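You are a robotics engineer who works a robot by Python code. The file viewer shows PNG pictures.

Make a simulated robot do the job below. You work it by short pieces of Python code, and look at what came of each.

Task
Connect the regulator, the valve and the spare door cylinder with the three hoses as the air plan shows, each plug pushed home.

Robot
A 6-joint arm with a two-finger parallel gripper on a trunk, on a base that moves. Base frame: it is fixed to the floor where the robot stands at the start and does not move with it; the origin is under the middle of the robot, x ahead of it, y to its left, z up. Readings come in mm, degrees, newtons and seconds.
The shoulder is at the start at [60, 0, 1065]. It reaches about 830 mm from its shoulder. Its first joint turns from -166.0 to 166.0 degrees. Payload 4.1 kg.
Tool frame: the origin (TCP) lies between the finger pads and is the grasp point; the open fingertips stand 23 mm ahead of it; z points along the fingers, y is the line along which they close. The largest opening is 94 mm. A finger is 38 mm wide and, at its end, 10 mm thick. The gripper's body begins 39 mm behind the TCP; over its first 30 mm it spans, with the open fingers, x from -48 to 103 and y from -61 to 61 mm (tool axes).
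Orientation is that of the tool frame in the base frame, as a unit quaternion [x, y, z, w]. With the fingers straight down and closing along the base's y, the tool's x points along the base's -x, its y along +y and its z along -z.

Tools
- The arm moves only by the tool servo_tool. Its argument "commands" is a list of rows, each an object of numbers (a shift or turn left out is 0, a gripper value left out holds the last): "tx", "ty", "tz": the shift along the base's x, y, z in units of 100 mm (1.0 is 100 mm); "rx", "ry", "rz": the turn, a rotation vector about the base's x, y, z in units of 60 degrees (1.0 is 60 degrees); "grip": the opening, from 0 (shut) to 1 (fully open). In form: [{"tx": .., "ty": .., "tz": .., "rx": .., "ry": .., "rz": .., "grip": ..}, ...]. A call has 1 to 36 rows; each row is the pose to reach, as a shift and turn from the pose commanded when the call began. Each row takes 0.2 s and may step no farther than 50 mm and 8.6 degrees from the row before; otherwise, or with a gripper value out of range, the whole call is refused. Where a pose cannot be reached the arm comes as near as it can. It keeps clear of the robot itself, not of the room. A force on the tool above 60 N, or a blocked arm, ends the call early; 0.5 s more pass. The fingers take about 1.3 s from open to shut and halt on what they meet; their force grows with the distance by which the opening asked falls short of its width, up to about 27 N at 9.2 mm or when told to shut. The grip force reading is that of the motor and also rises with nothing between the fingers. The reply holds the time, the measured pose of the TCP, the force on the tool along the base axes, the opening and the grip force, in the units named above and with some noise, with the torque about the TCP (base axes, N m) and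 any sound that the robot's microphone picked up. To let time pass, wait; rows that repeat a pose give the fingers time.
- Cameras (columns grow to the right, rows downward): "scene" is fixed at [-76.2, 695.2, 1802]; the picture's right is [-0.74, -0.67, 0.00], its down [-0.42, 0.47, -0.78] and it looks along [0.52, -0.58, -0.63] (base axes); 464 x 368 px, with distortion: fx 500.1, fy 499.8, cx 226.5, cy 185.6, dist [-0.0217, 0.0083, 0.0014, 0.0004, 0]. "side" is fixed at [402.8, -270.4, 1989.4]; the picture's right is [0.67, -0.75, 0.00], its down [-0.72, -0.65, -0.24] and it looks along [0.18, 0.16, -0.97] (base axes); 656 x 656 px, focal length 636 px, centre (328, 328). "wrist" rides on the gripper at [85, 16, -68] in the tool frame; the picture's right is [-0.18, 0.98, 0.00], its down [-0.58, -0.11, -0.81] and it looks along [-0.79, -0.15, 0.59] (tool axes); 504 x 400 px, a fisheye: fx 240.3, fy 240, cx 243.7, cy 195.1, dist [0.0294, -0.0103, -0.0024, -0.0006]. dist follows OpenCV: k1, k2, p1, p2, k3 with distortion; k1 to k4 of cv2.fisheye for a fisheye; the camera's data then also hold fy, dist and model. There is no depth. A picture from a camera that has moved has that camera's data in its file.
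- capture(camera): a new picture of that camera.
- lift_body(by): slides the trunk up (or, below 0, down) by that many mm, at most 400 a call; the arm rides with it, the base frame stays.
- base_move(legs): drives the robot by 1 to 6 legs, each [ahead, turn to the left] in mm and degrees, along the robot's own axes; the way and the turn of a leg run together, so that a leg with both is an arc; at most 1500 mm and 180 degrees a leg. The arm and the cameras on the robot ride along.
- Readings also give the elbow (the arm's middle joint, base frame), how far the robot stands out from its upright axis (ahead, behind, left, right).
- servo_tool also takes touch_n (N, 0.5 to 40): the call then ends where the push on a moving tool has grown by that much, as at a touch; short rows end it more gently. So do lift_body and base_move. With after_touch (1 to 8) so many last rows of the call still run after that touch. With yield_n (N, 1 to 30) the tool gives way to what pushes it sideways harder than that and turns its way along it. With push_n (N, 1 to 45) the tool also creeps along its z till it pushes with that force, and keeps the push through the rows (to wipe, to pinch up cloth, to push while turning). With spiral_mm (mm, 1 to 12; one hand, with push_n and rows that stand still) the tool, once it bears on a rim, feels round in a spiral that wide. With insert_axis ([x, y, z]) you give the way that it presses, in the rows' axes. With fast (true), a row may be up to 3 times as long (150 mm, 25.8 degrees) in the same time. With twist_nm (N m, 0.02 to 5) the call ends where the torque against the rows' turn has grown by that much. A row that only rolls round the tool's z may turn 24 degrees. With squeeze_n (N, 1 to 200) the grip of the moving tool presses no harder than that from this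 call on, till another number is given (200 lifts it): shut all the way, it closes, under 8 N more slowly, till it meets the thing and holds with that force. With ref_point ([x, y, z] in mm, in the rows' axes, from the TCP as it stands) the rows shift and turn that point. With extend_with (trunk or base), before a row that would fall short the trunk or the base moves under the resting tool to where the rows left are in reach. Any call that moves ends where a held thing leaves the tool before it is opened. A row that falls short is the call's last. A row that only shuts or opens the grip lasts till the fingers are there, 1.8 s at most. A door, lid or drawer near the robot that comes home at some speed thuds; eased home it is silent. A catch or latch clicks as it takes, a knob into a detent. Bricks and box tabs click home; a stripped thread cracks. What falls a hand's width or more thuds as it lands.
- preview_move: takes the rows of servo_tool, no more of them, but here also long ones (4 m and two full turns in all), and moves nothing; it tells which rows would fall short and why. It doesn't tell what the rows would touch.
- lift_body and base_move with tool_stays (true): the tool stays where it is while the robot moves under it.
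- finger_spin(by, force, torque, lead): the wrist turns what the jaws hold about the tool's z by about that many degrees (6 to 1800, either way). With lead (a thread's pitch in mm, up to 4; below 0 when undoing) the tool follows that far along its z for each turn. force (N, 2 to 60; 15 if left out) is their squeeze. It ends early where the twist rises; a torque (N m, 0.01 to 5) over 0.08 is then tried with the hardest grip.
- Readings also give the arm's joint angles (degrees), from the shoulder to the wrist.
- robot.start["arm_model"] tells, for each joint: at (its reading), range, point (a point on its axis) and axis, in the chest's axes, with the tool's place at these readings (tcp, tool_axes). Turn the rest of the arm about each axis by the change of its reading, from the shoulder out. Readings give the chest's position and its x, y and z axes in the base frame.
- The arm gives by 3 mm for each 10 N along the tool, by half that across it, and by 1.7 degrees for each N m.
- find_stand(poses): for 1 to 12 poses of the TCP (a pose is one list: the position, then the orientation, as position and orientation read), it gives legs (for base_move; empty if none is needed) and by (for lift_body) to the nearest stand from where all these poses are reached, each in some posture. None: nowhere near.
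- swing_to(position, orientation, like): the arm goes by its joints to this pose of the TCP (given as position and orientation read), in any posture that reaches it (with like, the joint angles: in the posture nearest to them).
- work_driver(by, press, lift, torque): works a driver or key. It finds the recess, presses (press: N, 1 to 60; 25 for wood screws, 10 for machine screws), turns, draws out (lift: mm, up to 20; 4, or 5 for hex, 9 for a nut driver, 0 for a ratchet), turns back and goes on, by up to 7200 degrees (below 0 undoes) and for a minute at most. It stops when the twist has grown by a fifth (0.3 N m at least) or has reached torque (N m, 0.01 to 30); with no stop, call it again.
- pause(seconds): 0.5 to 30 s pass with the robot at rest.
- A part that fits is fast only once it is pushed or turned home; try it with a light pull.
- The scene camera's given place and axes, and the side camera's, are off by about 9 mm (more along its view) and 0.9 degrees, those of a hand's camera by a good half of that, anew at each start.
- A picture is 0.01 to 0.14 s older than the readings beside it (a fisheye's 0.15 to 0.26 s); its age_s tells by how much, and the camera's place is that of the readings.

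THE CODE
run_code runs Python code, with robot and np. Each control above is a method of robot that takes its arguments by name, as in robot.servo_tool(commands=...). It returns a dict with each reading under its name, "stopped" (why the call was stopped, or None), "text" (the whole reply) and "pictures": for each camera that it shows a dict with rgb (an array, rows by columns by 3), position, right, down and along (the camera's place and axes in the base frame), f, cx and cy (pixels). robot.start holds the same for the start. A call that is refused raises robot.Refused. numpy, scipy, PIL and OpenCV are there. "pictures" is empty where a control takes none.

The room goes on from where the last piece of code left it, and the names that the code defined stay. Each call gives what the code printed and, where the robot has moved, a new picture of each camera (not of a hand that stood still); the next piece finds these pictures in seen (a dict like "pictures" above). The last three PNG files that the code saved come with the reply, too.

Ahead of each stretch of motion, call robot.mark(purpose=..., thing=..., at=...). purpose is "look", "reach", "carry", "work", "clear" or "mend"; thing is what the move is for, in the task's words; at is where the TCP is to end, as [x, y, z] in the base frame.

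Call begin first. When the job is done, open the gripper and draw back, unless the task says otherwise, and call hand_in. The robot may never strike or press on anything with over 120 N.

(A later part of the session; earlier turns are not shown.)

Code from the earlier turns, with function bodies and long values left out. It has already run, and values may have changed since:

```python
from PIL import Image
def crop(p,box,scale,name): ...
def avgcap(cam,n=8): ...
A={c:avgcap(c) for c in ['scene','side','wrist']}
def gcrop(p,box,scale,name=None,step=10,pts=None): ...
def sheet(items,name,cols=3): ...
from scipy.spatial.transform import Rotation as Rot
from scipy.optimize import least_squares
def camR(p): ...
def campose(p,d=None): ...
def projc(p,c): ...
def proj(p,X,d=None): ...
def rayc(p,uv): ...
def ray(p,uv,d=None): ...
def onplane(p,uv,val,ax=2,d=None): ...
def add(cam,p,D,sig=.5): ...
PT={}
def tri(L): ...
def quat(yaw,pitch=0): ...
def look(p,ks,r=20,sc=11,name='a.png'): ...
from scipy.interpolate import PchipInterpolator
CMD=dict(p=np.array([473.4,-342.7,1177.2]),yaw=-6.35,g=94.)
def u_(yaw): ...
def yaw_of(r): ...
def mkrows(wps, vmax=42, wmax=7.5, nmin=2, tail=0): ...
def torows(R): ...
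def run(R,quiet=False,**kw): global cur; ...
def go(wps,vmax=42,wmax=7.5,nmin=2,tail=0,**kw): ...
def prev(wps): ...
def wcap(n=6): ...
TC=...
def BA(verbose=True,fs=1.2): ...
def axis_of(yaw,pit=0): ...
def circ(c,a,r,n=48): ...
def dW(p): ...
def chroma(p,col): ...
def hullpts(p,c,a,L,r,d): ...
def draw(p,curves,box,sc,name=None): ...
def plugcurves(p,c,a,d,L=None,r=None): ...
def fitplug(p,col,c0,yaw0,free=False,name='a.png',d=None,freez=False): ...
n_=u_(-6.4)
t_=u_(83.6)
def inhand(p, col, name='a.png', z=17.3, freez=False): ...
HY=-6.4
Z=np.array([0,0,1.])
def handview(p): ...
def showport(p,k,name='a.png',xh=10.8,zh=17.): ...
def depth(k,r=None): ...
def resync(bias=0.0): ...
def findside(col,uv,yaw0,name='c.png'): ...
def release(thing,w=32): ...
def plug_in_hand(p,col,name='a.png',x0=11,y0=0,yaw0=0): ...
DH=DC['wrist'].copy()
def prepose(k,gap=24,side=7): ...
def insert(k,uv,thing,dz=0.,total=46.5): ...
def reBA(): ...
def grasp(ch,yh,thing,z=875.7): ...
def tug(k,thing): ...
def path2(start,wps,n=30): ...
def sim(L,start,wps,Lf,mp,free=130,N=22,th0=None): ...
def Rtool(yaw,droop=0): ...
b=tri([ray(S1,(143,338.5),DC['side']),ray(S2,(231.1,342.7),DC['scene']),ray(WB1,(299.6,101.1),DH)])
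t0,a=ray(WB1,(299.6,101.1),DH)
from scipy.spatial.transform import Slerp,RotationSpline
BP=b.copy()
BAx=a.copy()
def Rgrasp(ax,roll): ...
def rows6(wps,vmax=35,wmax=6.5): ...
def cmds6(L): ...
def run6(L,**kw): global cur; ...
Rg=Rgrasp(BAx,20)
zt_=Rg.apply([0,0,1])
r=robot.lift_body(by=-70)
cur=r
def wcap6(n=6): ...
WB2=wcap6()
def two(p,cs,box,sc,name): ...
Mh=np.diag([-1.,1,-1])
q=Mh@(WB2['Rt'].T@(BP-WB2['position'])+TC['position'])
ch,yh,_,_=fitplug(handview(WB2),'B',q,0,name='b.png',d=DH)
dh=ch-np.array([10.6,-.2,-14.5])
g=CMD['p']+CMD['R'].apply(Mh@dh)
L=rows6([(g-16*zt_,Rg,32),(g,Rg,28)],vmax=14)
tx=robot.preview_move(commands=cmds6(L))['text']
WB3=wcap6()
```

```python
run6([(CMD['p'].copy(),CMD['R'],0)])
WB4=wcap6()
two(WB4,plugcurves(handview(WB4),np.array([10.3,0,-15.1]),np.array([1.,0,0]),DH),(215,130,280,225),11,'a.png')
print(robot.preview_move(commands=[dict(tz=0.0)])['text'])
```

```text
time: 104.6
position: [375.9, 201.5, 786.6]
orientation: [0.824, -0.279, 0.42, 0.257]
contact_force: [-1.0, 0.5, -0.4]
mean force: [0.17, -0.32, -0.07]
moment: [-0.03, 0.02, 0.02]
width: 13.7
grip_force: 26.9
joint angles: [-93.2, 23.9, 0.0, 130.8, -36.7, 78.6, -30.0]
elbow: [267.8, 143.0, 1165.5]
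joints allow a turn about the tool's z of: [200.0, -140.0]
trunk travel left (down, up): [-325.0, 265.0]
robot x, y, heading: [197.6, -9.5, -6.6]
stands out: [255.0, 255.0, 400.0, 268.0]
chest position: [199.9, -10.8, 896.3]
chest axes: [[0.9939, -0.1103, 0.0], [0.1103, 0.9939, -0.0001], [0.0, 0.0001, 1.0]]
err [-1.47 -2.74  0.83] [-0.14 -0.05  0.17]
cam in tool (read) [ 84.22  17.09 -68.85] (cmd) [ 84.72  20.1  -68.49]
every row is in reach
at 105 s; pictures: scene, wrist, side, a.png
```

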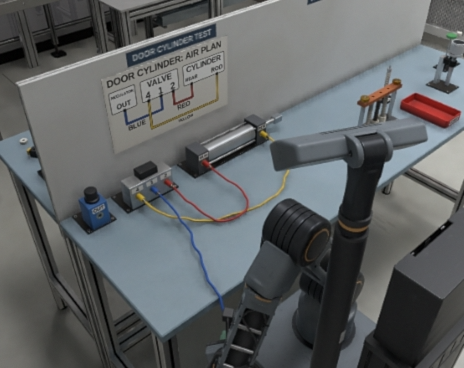

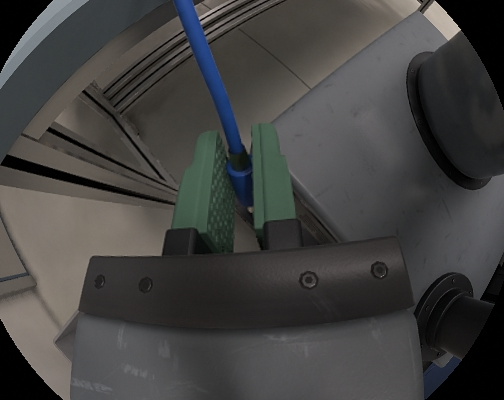

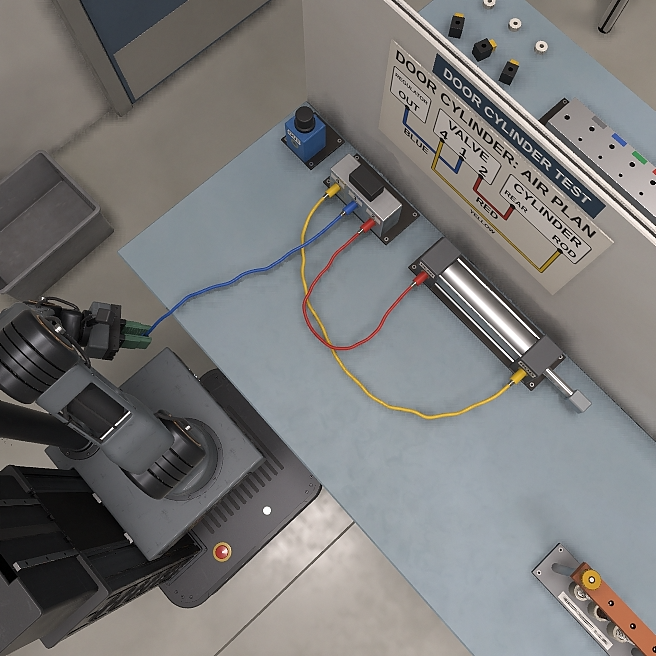

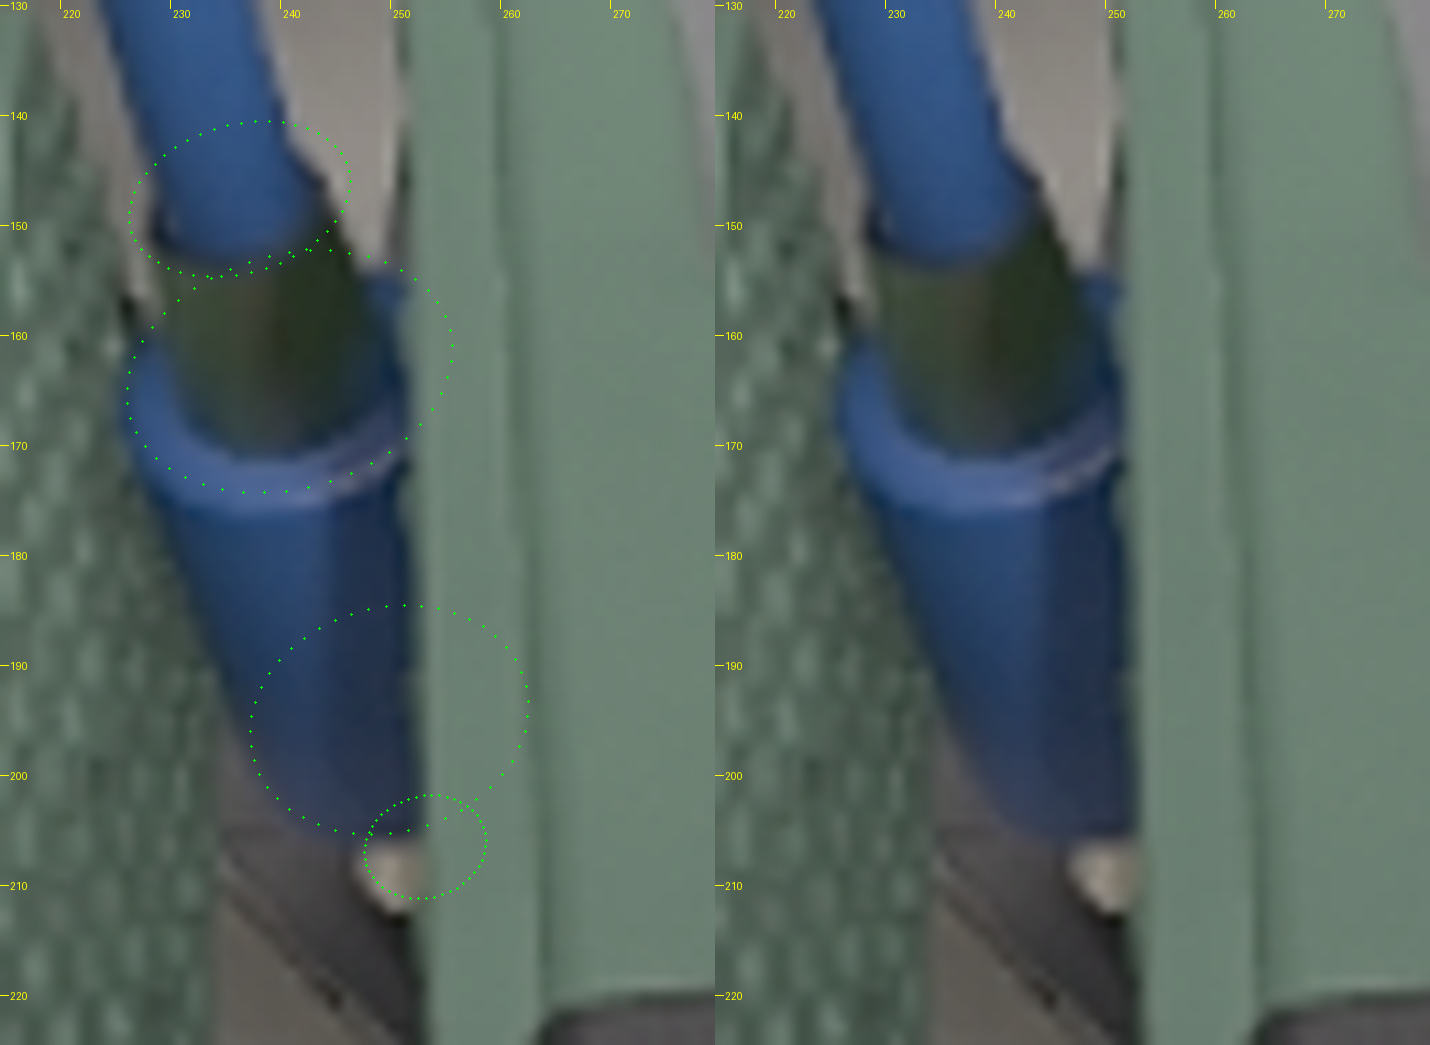

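```python
ZI=910.2
pp=prepose('OUT')
robot.mark(purpose='carry',thing='blue hose plug to regulator OUT port',at=pp.tolist())
r=robot.lift_body(by=170);cur=r;print(r['text']);assert not r['stopped']
CMD['p']=CMD['p']+Z*170
wps=[(np.array([480,262,965]),Rtool(128,18),0),(np.array([615,292,950]),Rtool(78,0),0),(np.array([735,252,922]),Rtool(24,0),0),(pp,Rtool(HY),0)]
L=rows6(wps,vmax=28,wmax=6.8);print(len(L),np.degrees((L[-1][1]*CMD['R'].inv()).magnitude()))
tx=robot.preview_move(commands=cmds6(L))['text'];print(tx);assert tx=='every row is in reach'
run6(L);CMD['yaw']=HY
Wp=wcap();showport(Wp,'OUT',xh=10.4,zh=14.5)
```

```text
time: 107.3
position: [375.5, 201.7, 954.6]
orientation: [0.825, -0.279, 0.42, 0.257]
contact_force: [-0.3, -0.9, 0.2]
moment: [0.01, 0.06, 0.0]
width: 13.7
grip_force: 27.6
joint angles: [-93.1, 23.9, 0.0, 130.8, -36.7, 78.6, -30.1]
elbow: [268.8, 141.5, 1334.9]
trunk travel left (down, up): [-495.0, 95.0]
robot x, y, heading: [197.6, -9.5, -6.6]
stands out: [255.0, 255.0, 401.0, 268.0]
chest position: [200.0, -11.1, 1065.2]
chest axes: [[0.9939, -0.1103, 0.0], [0.1103, 0.9939, -0.0001], [0.0, 0.0001, 1.0]]
29 152.90285824430788
every row is in reach
time: 113.3
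position: [782.1, 215.2, 911.0]
orientation: [0.054, 0.999, -0.001, -0.002]
contact_force: [-0.7, -0.4, 0.2]
moment: [0.0, 0.0, 0.0]
width: 13.7
grip_force: 27.0
joint angles: [-30.4, 51.5, 0.0, 69.7, 0.0, 59.0, 30.3]
elbow: [503.3, 92.9, 1231.2]
joints allow a turn about the tool's z of: [140.0, -200.0]
trunk travel left (down, up): [-495.0, 95.0]
robot x, y, heading: [197.6, -9.5, -6.6]
stands out: [609.0, 255.0, 342.0, 268.0]
chest position: [200.1, -11.1, 1065.2]
chest axes: [[0.9939, -0.1103, -0.0001], [0.1103, 0.9939, -0.0001], [0.0001, 0.0001, 1.0]]
err [-3.21 -3.82  0.8 ] [-0.1   0.24  0.21]
cam in tool (read) [ 84.5   17.87 -67.91] (cmd) [ 87.07  13.56 -69.  ]
pred [251.68 228.72]
at 113 s; pictures: scene, wrist, side, a.png
```

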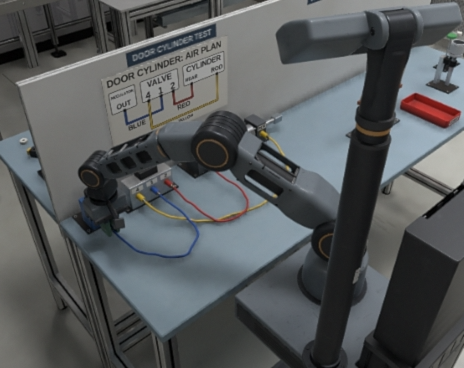

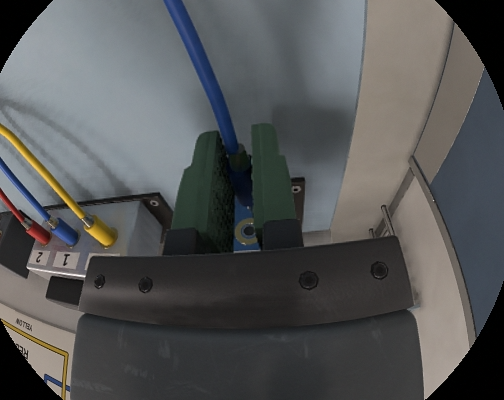

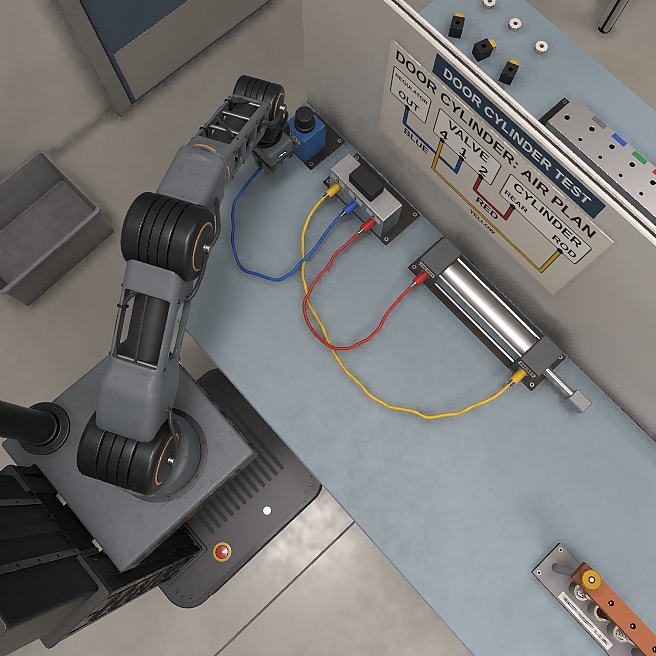

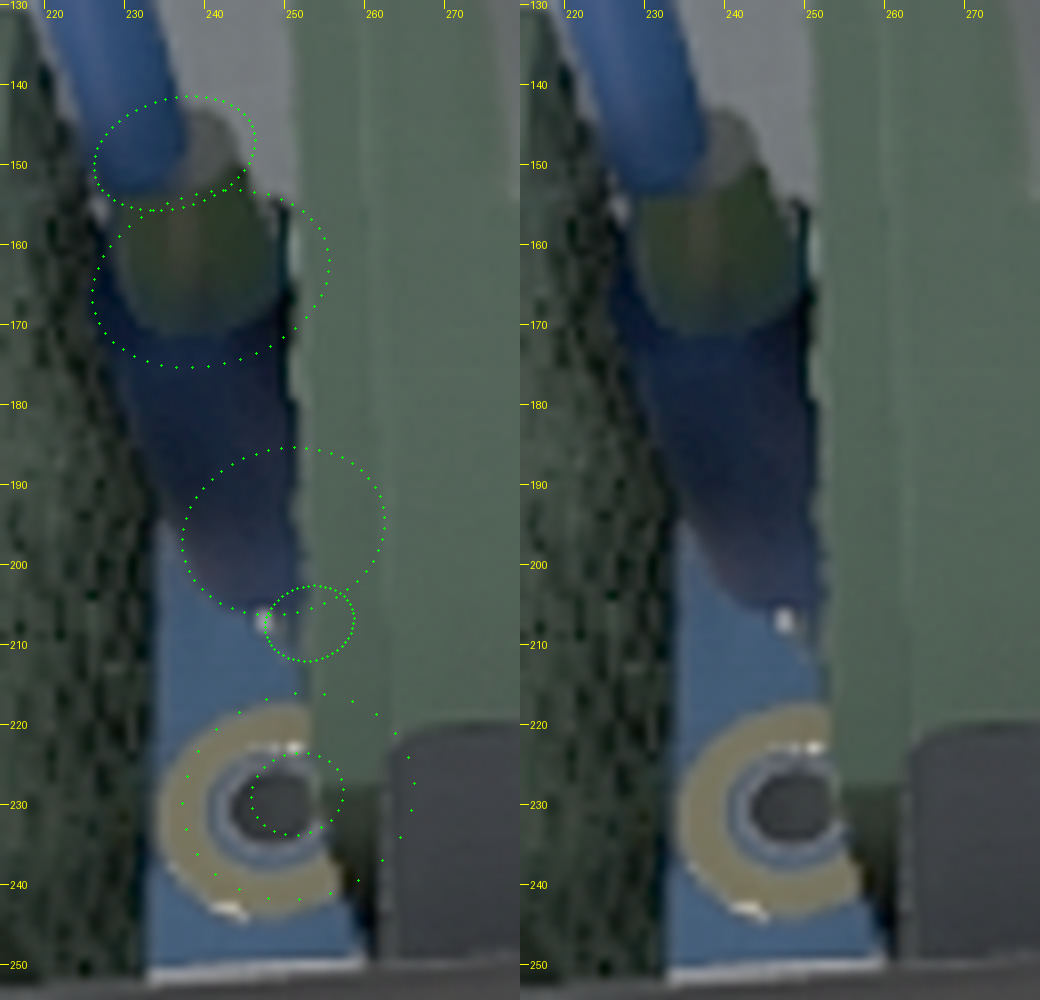

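```python
r=insert('OUT',(248.7,230.7),'blue hose plug into regulator OUT port',dz=.4,total=47.3)
if 'snap' in r['text'] and not r['stopped']: tug('OUT','blue plug in regulator OUT port')
Wq=wcap();showport(Wq,'OUT',xh=10.4,zh=14.5)
```

```text
port in hand [ 61.    -7.12 -12.99]
time: 116.7
position: [809.9, 206.9, 908.8]
orientation: [0.055, 0.998, -0.001, 0.017]
contact_force: [-9.6, 1.0, 1.5]
moment: [-0.02, -0.53, -0.01]
width: 13.7
grip_force: 27.1
joint angles: [-28.9, 54.9, 0.0, 63.7, -1.1, 59.9, 29.4]
elbow: [514.3, 87.0, 1214.8]
joints allow a turn about the tool's z of: [140.0, -200.0]
trunk travel left (down, up): [-495.0, 95.0]
robot x, y, heading: [197.9, -9.5, -6.7]
stands out: [629.0, 255.0, 337.0, 268.0]
chest position: [199.6, -11.0, 1065.2]
chest axes: [[0.9938, -0.1111, 0.0008], [0.1111, 0.9938, -0.0001], [-0.0008, 0.0002, 1.0]]
stopped in row 14: the force on the tool changed by as much as was asked; the commanded pose now lies on the row's line, as far along as the tool got
rows 21 cmd [831.53 206.72 910.6 ] err [-21.63   0.18  -1.8 ] yawerr 0.09 F [-9.6, 1.0, 1.5] w 13.7 stopped stopped in row 14: the force on the tool changed by as much as was asked; the commanded pose now lies on the row's line, as far along as the tool got
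tip depth 1.8 side -2.3 up 12.6 | Fn -9.7 Ft -0.1 Fz 1.5 M [-0.02, -0.53, -0.01]
[]
cam in tool (read) [ 86.9   15.89 -68.5 ] (cmd) [110.73  13.52 -63.7 ]
pred [257.24 207.39]
at 117 s; pictures: scene, wrist, side, a.png
```

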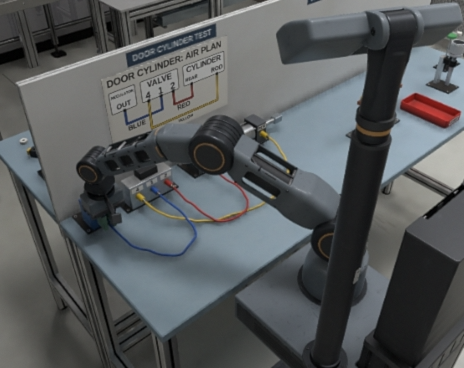

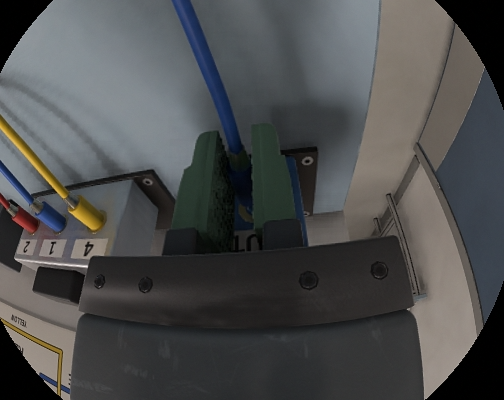

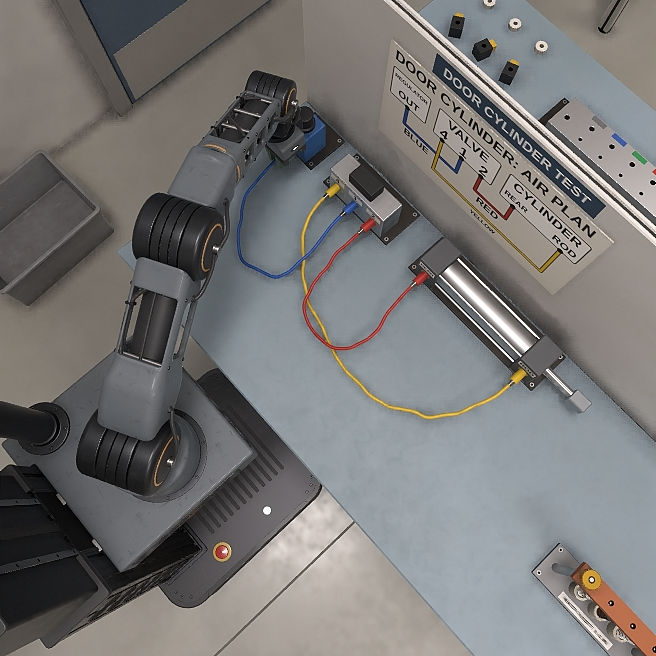

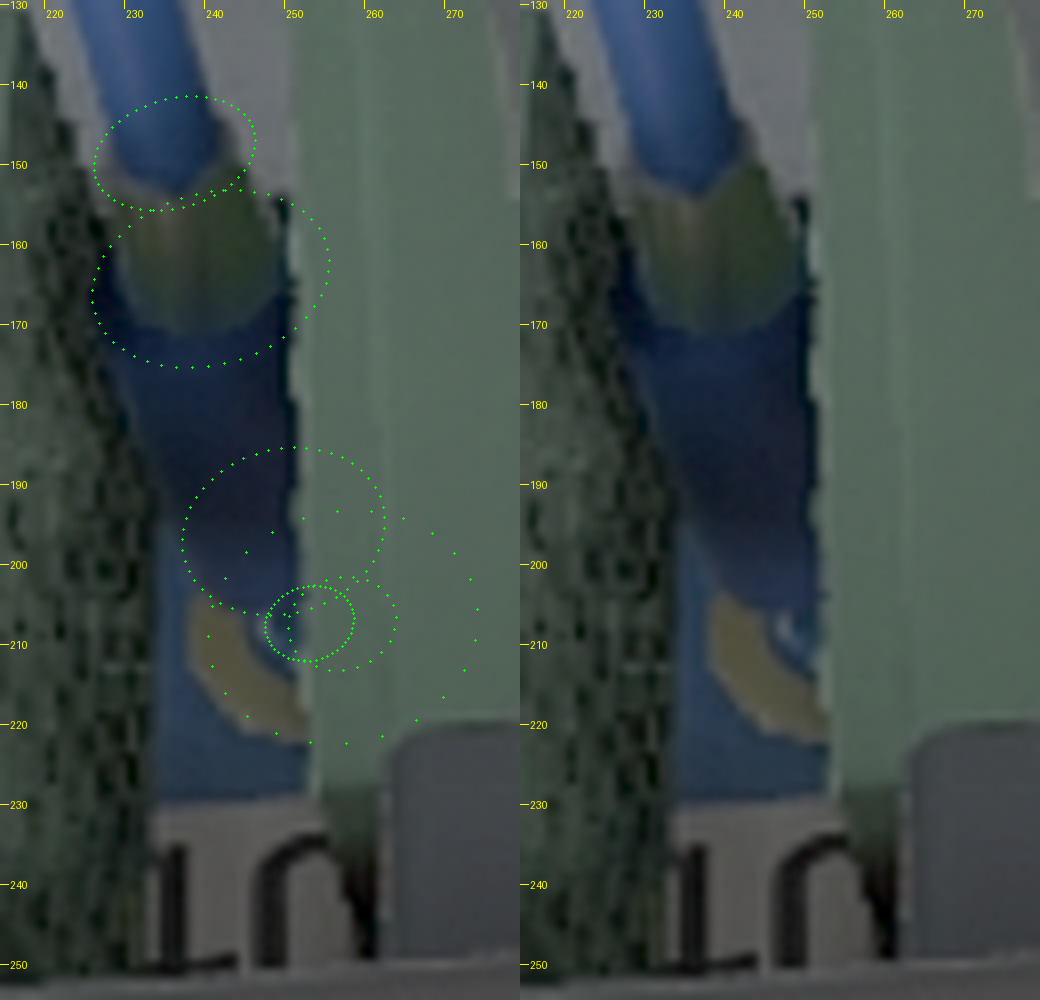

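```python
CMD['R']=Rtool(HY);resync(bias=2.0)
def about(pt_hand,R0,p0,R1,shift):
    pv=p0+R0.apply(Mh@np.array(pt_hand));return pv+shift-R1.apply(Mh@np.array(pt_hand))
def state():
    Rm=Rot.from_quat(cur['orientation']);T=np.array(cur['position']);F=np.array(cur.get('mean force',cur['contact_force']))
    x=Rm.apply([-1,0,0]);tilt=np.degrees(np.arcsin(x[2]))
    o={k:T+Rm.apply(Mh@np.array(v))-PT['OUT'] for k,v in dict(pad=(8.3,0,-14.5),corner=(48,0,39.),finger=(19,0,-23.)).items()}
    print('tilt %.1f'%tilt,{k:np.array([v@n_,v@t_,v[2]]).round(1).tolist() for k,v in o.items()},'F n,t,z',np.array([F@n_,F@t_,F[2]]),'M',cur['moment'])
state()
p0,R0=CMD['p'].copy(),CMD['R']
L=[(about((35.2,0,-14.5),R0,p0,Rtool(HY,-a),(t_*.5+Z*.3)*a/8),Rtool(HY,-a),0) for a in (1.5,3.5,5.5,7,8,8)]
robot.mark(purpose='mend',thing='blue hose plug at regulator OUT port',at=L[-1][0].tolist())
run6(L);state()
Wq=wcap6();showport(Wq,'OUT',xh=10.4,zh=14.5)
Sx=avgcap('side',6)
sheet([(A['side'],298,130,40,8),(Sx,298,130,40,8)],'b.png',cols=2)
```

```text
tilt 2.0 {'pad': [-25.0, -2.3, -1.6], 'corner': [12.8, -2.2, 53.2], 'finger': [-14.0, -2.3, -9.8]} F n,t,z [-9.65 -0.08  1.5 ] M [-0.02, -0.53, -0.01]
time: 118.2
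position: [809.6, 207.8, 902.4]
orientation: [0.054, 0.995, -0.005, 0.082]
contact_force: [-0.2, 0.1, -0.1]
moment: [0.01, -0.02, -0.02]
width: 13.7
grip_force: 27.0
joint angles: [-30.1, 51.5, 0.0, 71.5, -6.4, 49.0, 33.9]
elbow: [503.9, 88.1, 1230.8]
joints allow a turn about the tool's z of: [130.0, -200.0]
trunk travel left (down, up): [-495.0, 95.0]
robot x, y, heading: [197.6, -9.5, -6.6]
stands out: [621.0, 255.0, 340.0, 268.0]
chest position: [200.1, -11.1, 1065.2]
chest axes: [[0.9939, -0.1104, 0.0], [0.1104, 0.9939, -0.0001], [0.0001, 0.0001, 1.0]]
err [-0.93 -1.78 -3.46] [-0.22 -1.41  0.18]
tilt 9.4 {'pad': [-23.7, -1.4, -6.8], 'corner': [6.7, -1.3, 52.5], 'finger': [-11.7, -1.4, -13.4]} F n,t,z [-0.21  0.08 -0.1 ] M [0.01, -0.02, -0.02]
cam in tool (read) [ 85.43  17.39 -68.84] (cmd) [ 88.37  15.28 -63.36]
pred [252.62 207.67]
at 118 s; pictures: scene, wrist, side, a.png, b.png
```

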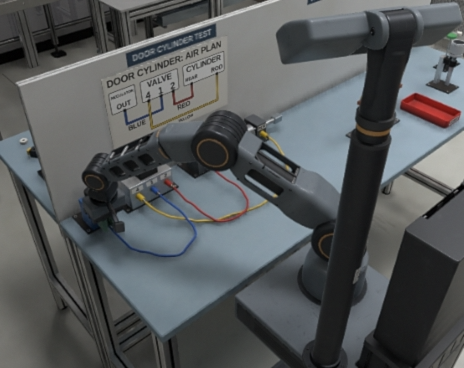

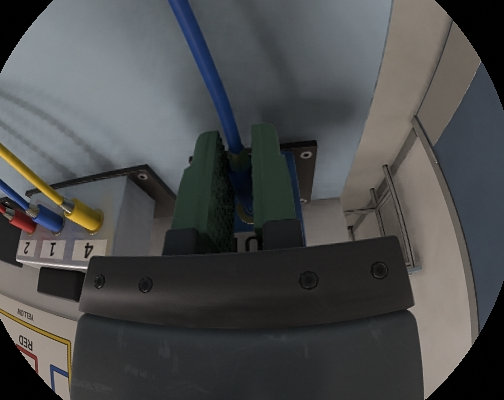

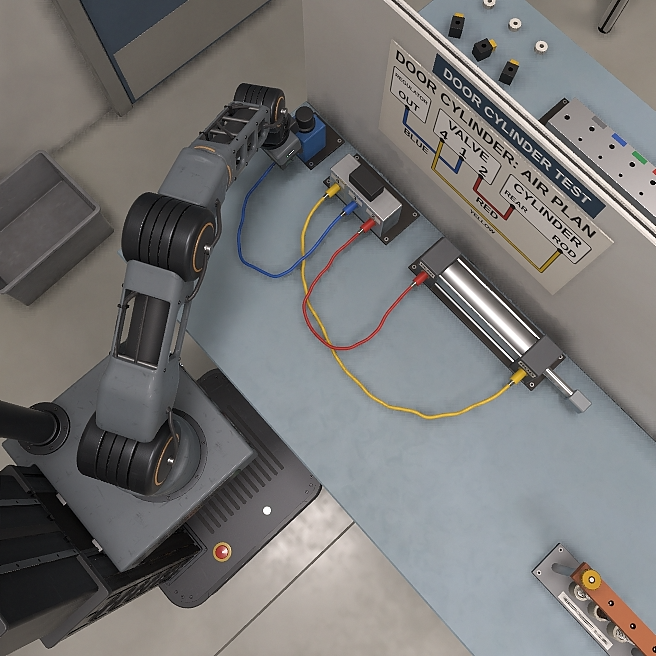

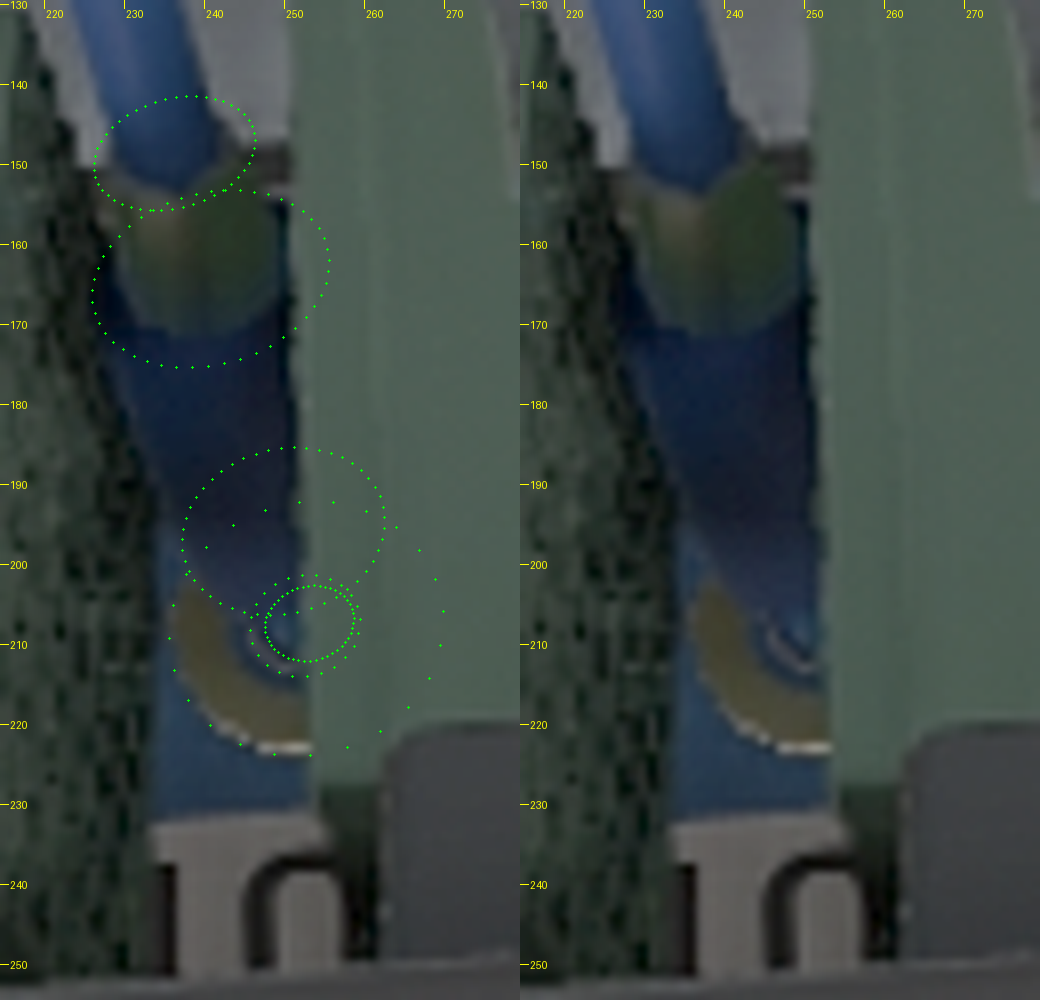

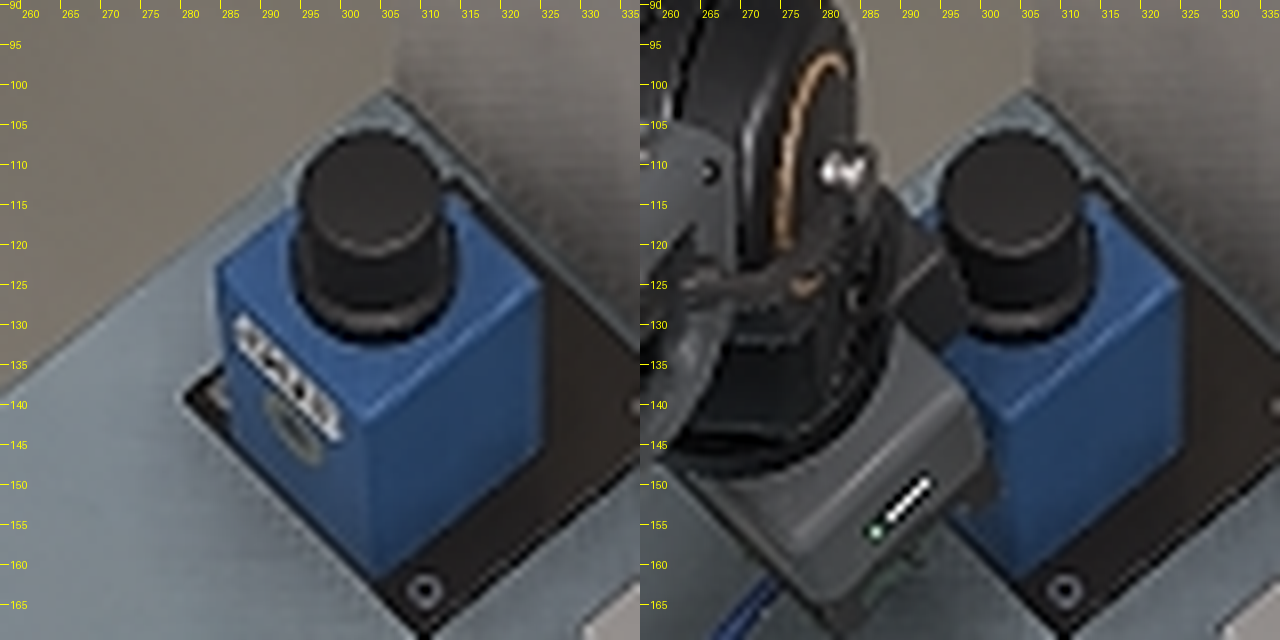

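```python
CMD['p']=np.array(cur['position']);CMD['R']=Rtool(HY,-9.4)
p0,R0=CMD['p'].copy(),CMD['R']
L=[(p0+n_*a+Z*z,R0,0) for a,z in ((.8,.6),(1.6,1.1),(2.4,1.3),(3.2,1.4))]
robot.mark(purpose='work',thing='blue hose plug into regulator OUT port',at=L[-1][0].tolist())
run6(L,touch_n=8);state()
Wq=wcap6();showport(Wq,'OUT',xh=10.4,zh=14.5)
```

```text
time: 119.3
position: [811.2, 208.7, 903.3]
orientation: [0.054, 0.996, -0.005, 0.077]
contact_force: [-6.2, 2.7, -0.9]
moment: [0.03, 0.08, 0.07]
width: 13.7
grip_force: 26.8
joint angles: [-29.9, 52.1, 0.0, 70.3, -6.0, 50.2, 33.3]
elbow: [507.9, 90.4, 1228.5]
joints allow a turn about the tool's z of: [140.0, -200.0]
trunk travel left (down, up): [-495.0, 95.0]
robot x, y, heading: [197.6, -9.5, -6.6]
stands out: [624.0, 255.0, 340.0, 268.0]
chest position: [199.5, -10.9, 1065.2]
chest axes: [[0.9939, -0.1099, 0.0005], [0.1099, 0.9939, -0.0002], [-0.0005, 0.0003, 1.0]]
err [-1.58  1.26 -0.5 ] [-0.03  0.56  0.19]
tilt 8.8 {'pad': [-22.3, -0.4, -6.0], 'corner': [8.7, -0.2, 53.0], 'finger': [-10.4, -0.3, -12.7]} F n,t,z [-6.46  1.99 -0.9 ] M [0.03, 0.08, 0.07]
cam in tool (read) [ 85.99  15.55 -69.48] (cmd) [ 87.14  16.4  -70.07]
pred [253.66 204.91]
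at 119 s; pictures: scene, wrist, side, a.png
```

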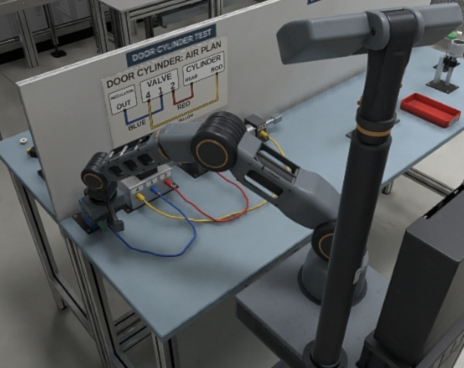

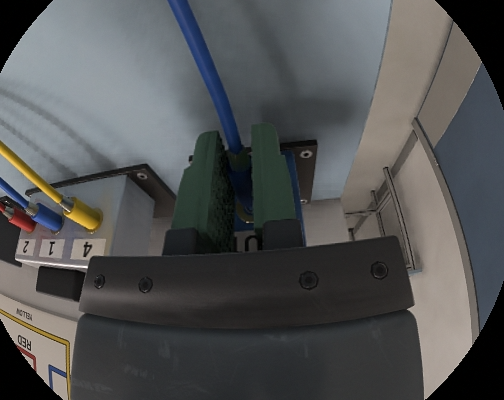

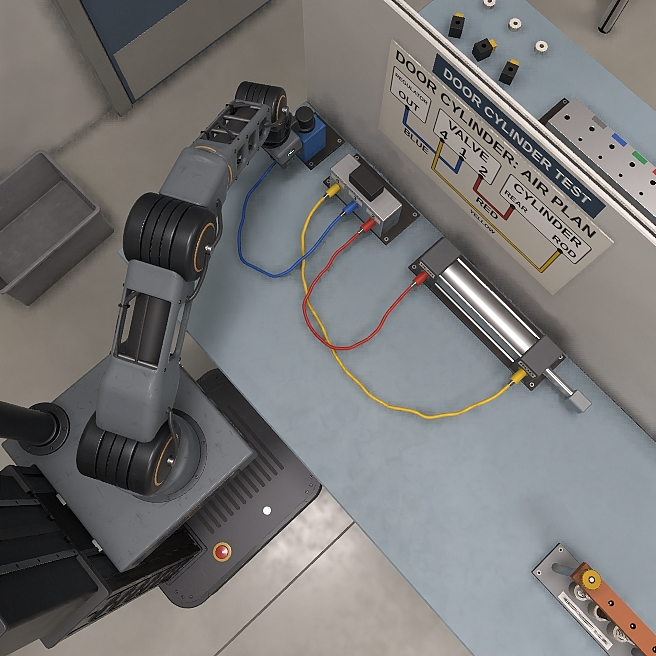

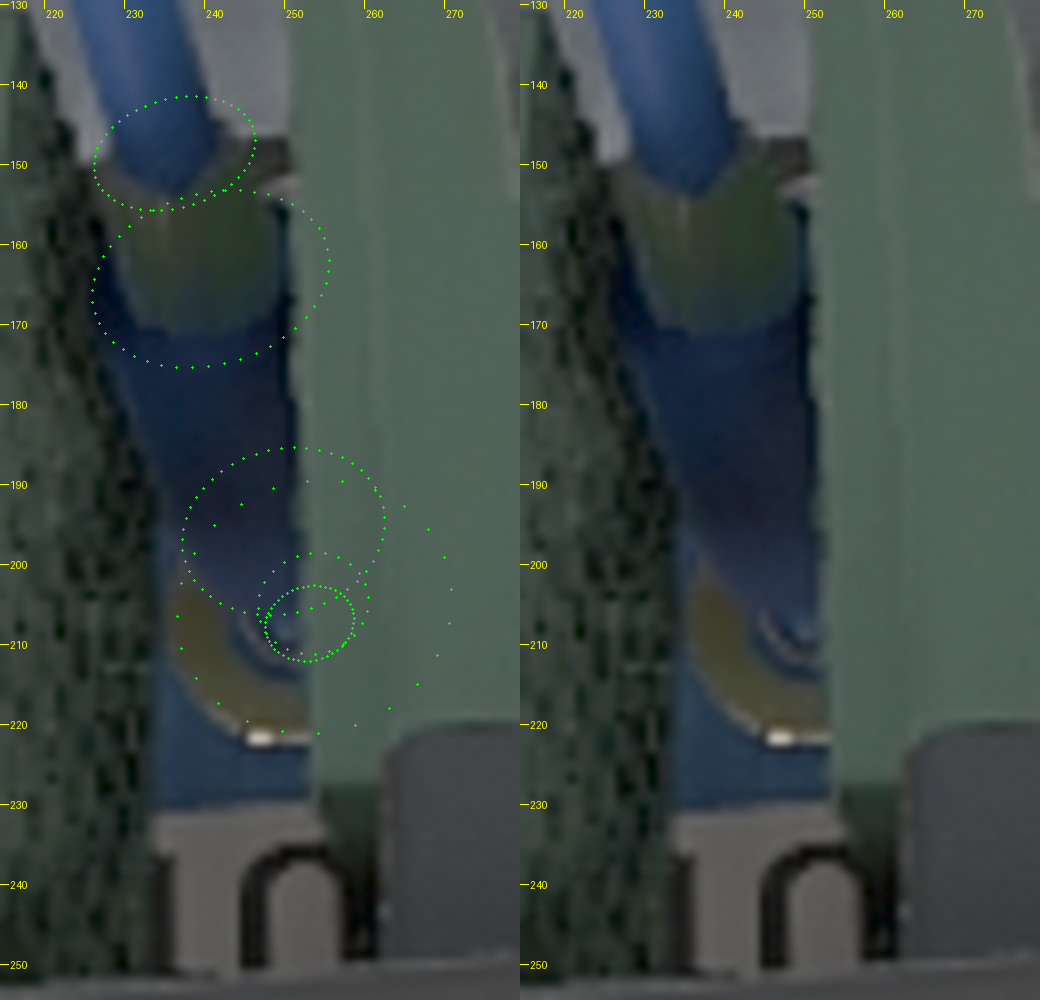

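```python
p0,R0=CMD['p'].copy(),CMD['R']
s0=-n_*1.2+t_*.6
L=[(p0+s0,R0,0)]*3
for f in np.linspace(0,1,10)[1:]:
    R1=Rtool(HY,-(9.4+f*9.1));L.append((about((0,0,-14.5),R0,p0,R1,s0+Z*5.7*f-n_*.2*f),R1,0))
tx=robot.preview_move(commands=cmds6(L))['text'];print(tx);assert tx=='every row is in reach'
robot.mark(purpose='mend',thing='blue hose plug at regulator OUT port',at=L[-1][0].tolist())
run6(L,squeeze_n=6,touch_n=12);state()
Wq=wcap6()
def showtilt(p,phi,pv=(0,0,-14.5),name='a.png'):
    ax=np.array([np.cos(np.radians(phi)),0,-np.sin(np.radians(phi))]);c=np.array(pv)+ax*10.4
    cs=plugcurves(handview(p),c,ax,DH)+[proj(p,circ(PT['OUT'],n_,10,24),DH)]
    q=dict(p,rgb=(255*np.clip(p['rgb']/160.,0,1)**.8).astype(np.uint8))
    two(q,cs,(215,130,280,240),9,name)
showtilt(Wq,18.5)
```

```text
every row is in reach
time: 122.0
position: [810.3, 208.9, 908.7]
orientation: [0.057, 0.986, -0.012, 0.155]
contact_force: [-1.1, -1.1, -5.4]
moment: [-0.02, 0.14, -0.02]
width: 14.1
grip_force: 7.3
joint angles: [-31.5, 47.7, 0.0, 78.6, -15.1, 39.5, 42.2]
elbow: [492.2, 90.5, 1249.4]
joints allow a turn about the tool's z of: [130.0, -210.0]
trunk travel left (down, up): [-495.0, 95.0]
robot x, y, heading: [197.6, -9.5, -6.6]
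stands out: [613.0, 255.0, 344.0, 268.0]
chest position: [200.3, -11.0, 1065.2]
chest axes: [[0.9939, -0.1103, -0.0002], [0.1103, 0.9939, -0.0002], [0.0003, 0.0002, 1.0]]
err [ 1.06  0.46 -0.25] [-0.27  0.65 -0.27]
tilt 17.9 {'pad': [-21.3, -0.4, 1.2], 'corner': [0.1, -0.1, 64.3], 'finger': [-8.5, -0.5, -3.6]} F n,t,z [-0.97 -1.22 -5.4 ] M [-0.02, 0.14, -0.02]
cam in tool (read) [ 86.62  16.11 -69.57] (cmd) [ 84.95  17.41 -69.82]
at 122 s; pictures: scene, wrist, side, a.png
```

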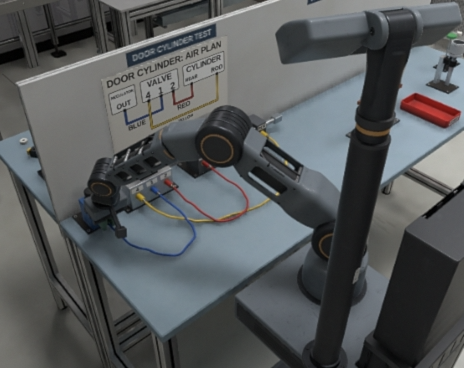

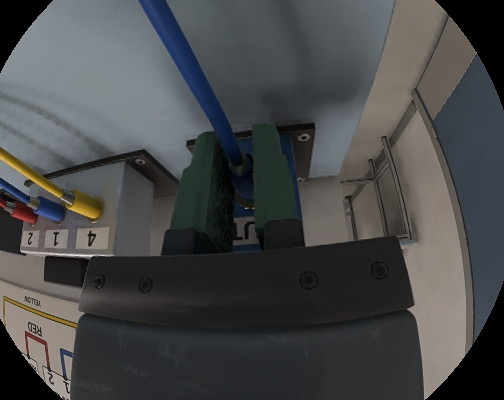

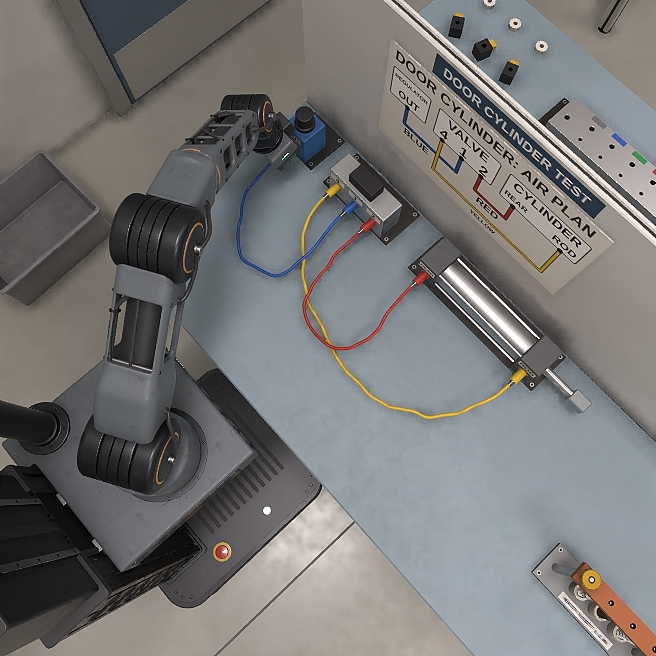

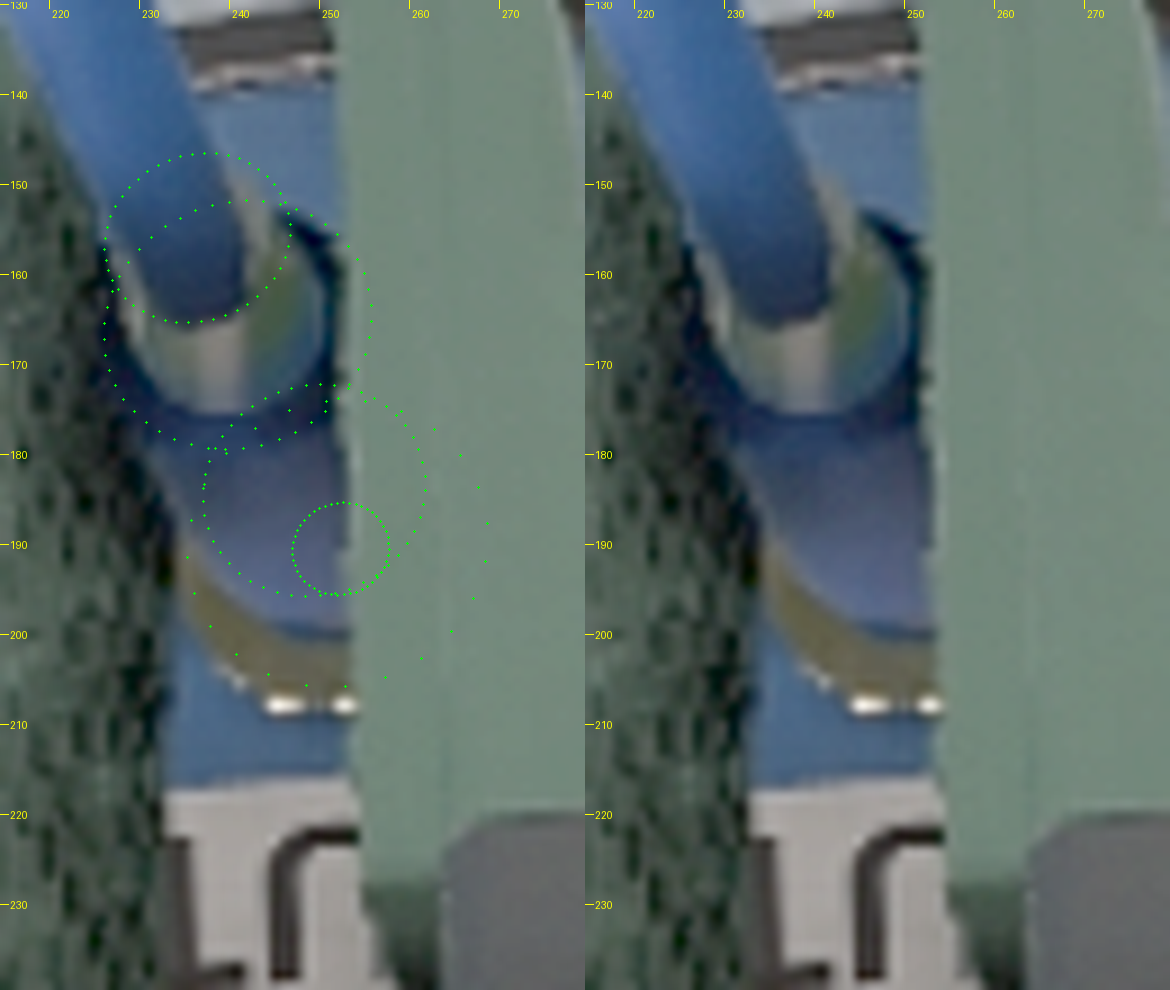

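```python
hv=handview(Wq)
feat=[(-22.8,3.4),(-12.8,5.0),(-12.8,7.05),(12.8,7.05)]
def rowsof(cx,cz,phi):
    ax=np.array([np.cos(np.radians(phi)),0,-np.sin(np.radians(phi))]);c=np.array([cx,0,cz])
    return np.array([proj(hv,circ(c+ax*x,ax,r),DH)[:,1].max() for x,r in feat]+[proj(hv,circ(c-ax*12.8,ax,7.05),DH)[:,1].min()])
off=np.array([153.7,171.3,175.3,205.8,153.5])-rowsof(10.4,-14.5,0);print(off)
ob=np.array([166,175.8,179.6,199.0,152.3])
o=least_squares(lambda x:np.r_[(rowsof(*x)+off-ob)/[1,.5,1,1,1],(x[0]-10)/1.5],[10,-17.8,18]);print(o.x,o.fun)
cx,cz,phi=o.x;ax=np.array([np.cos(np.radians(phi)),0,-np.sin(np.radians(phi))]);front=np.array([cx,0,cz])+ax*12.8
nn=np.array([np.cos(np.radians(18.5)),0,-np.sin(np.radians(18.5))])
print('finger clearance when home',(front-np.array([19,0,-23]))@nn,'body beyond face',(np.array([48,0,39])-front)@nn)
Rm=Rot.from_quat(cur['orientation']);T=np.array(cur['position'])
for nm,v in (('front',front),('tip',front+12*ax),('rear',front-25.6*ax)):
    w=T+Rm.apply(Mh@v)-PT['OUT'];print(nm,round(w@n_,1),round(w[2],1))
gcrop(avgcap('scene',8),(70,180,140,250),13,'b.png',step=10)
```

```text
[-0.27 -0.71 -0.16 -0.61  0.19]
[  9.61 -16.21  17.07] [-2.24  0.56  1.22 -1.29  1.24 -0.26]
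finger clearance when home 1.7377454770777423 body beyond face 6.090751826786327
front -6.7 0.2
tip 5.3 0.4
rear -32.3 -0.2
at 122 s; pictures: b.png
```

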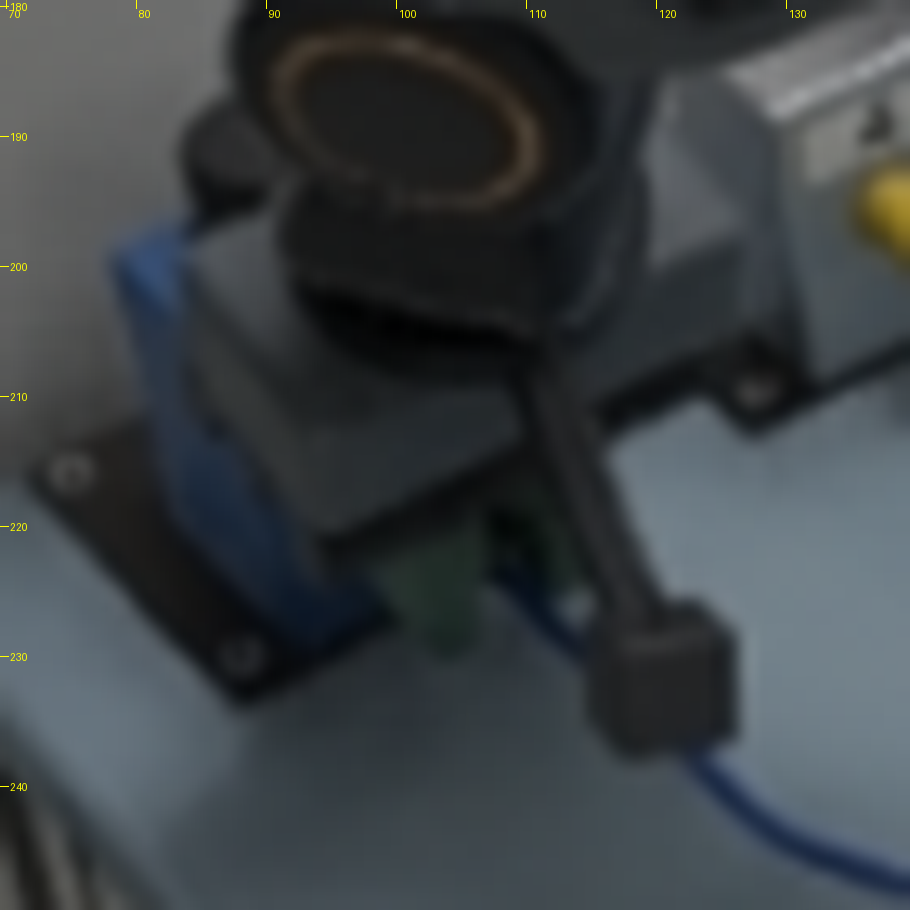

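```python
p0,R0=CMD['p'].copy(),CMD['R']
s0=-Z*1.1-t_*.2
L=[(p0+s0,R0,0)]*4+[(p0+s0+n_*a,R0,0) for a in list(np.linspace(1.2,16.5,12))+[16.5]]
robot.mark(purpose='work',thing='blue hose plug into regulator OUT port',at=(p0+s0+n_*8).tolist())
r=run6(L,squeeze_n=200,touch_n=24);state()
if 'snap' in r['text'] and not r['stopped']:
    F=-np.array(cur['contact_force'])@n_;d=F/2.8+3.0;p0=CMD['p'].copy()
    L=[(p0-n_*d*a,R0,0) for a in (.25,.55,.8,.93,1,1)]
    robot.mark(purpose='work',thing='light pull on blue plug in regulator OUT port',at=L[-1][0].tolist())
    run6(L);state()
Wq=wcap6();showtilt(Wq,17.5,pv=(-.3,0,-13.2))
```

```text
time: 125.5
position: [818.1, 207.4, 909.6]
orientation: [0.053, 0.986, -0.012, 0.155]
contact_force: [-17.0, 0.6, 0.5]
moment: [0.01, 0.15, -0.06]
width: 13.5
grip_force: 27.0
joint angles: [-30.9, 49.5, 0.0, 75.5, -14.4, 40.7, 40.4]
elbow: [497.5, 92.7, 1240.1]
joints allow a turn about the tool's z of: [130.0, -210.0]
trunk travel left (down, up): [-495.0, 95.0]
robot x, y, heading: [197.5, -9.5, -6.6]
stands out: [623.0, 255.0, 343.0, 268.0]
chest position: [198.3, -11.7, 1064.6]
chest axes: [[0.9939, -0.11, 0.0015], [0.11, 0.9939, 0.0], [-0.0015, 0.0002, 1.0]]
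heard: snap
err [-7.51  0.99  1.75] [-0.35  0.65  0.18]
tilt 17.9 {'pad': [-13.4, -0.9, 2.1], 'corner': [8.0, -0.4, 65.2], 'finger': [-0.6, -0.9, -2.7]} F n,t,z [-16.96  -1.3    0.5 ] M [0.01, 0.15, -0.06]
time: 126.8
position: [817.9, 207.3, 909.3]
orientation: [0.053, 0.986, -0.011, 0.16]
contact_force: [6.9, 0.1, -2.0]
moment: [0.01, -0.03, 0.02]
width: 13.5
grip_force: 27.5
joint angles: [-31.1, 48.7, 0.0, 76.9, -15.1, 39.4, 41.3]
elbow: [496.0, 91.1, 1244.1]
joints allow a turn about the tool's z of: [130.0, -210.0]
trunk travel left (down, up): [-495.0, 95.0]
robot x, y, heading: [197.8, -9.5, -6.7]
stands out: [622.0, 255.0, 343.0, 268.0]
chest position: [200.4, -10.2, 1065.4]
chest axes: [[0.9938, -0.1113, -0.0007], [0.1113, 0.9938, -0.0003], [0.0008, 0.0002, 1.0]]
err [ 1.29 -0.12  1.45] [-0.26  0.08  0.2 ]
tilt 18.4 {'pad': [-13.4, -1.0, 2.0], 'corner': [7.3, -0.7, 65.3], 'finger': [-0.6, -1.0, -2.7]} F n,t,z [ 6.85  0.87 -2.  ] M [0.01, -0.03, 0.02]
cam in tool (read) [ 84.99  15.57 -68.49] (cmd) [ 83.32  15.42 -69.48]
at 127 s; pictures: scene, wrist, side, a.png
```

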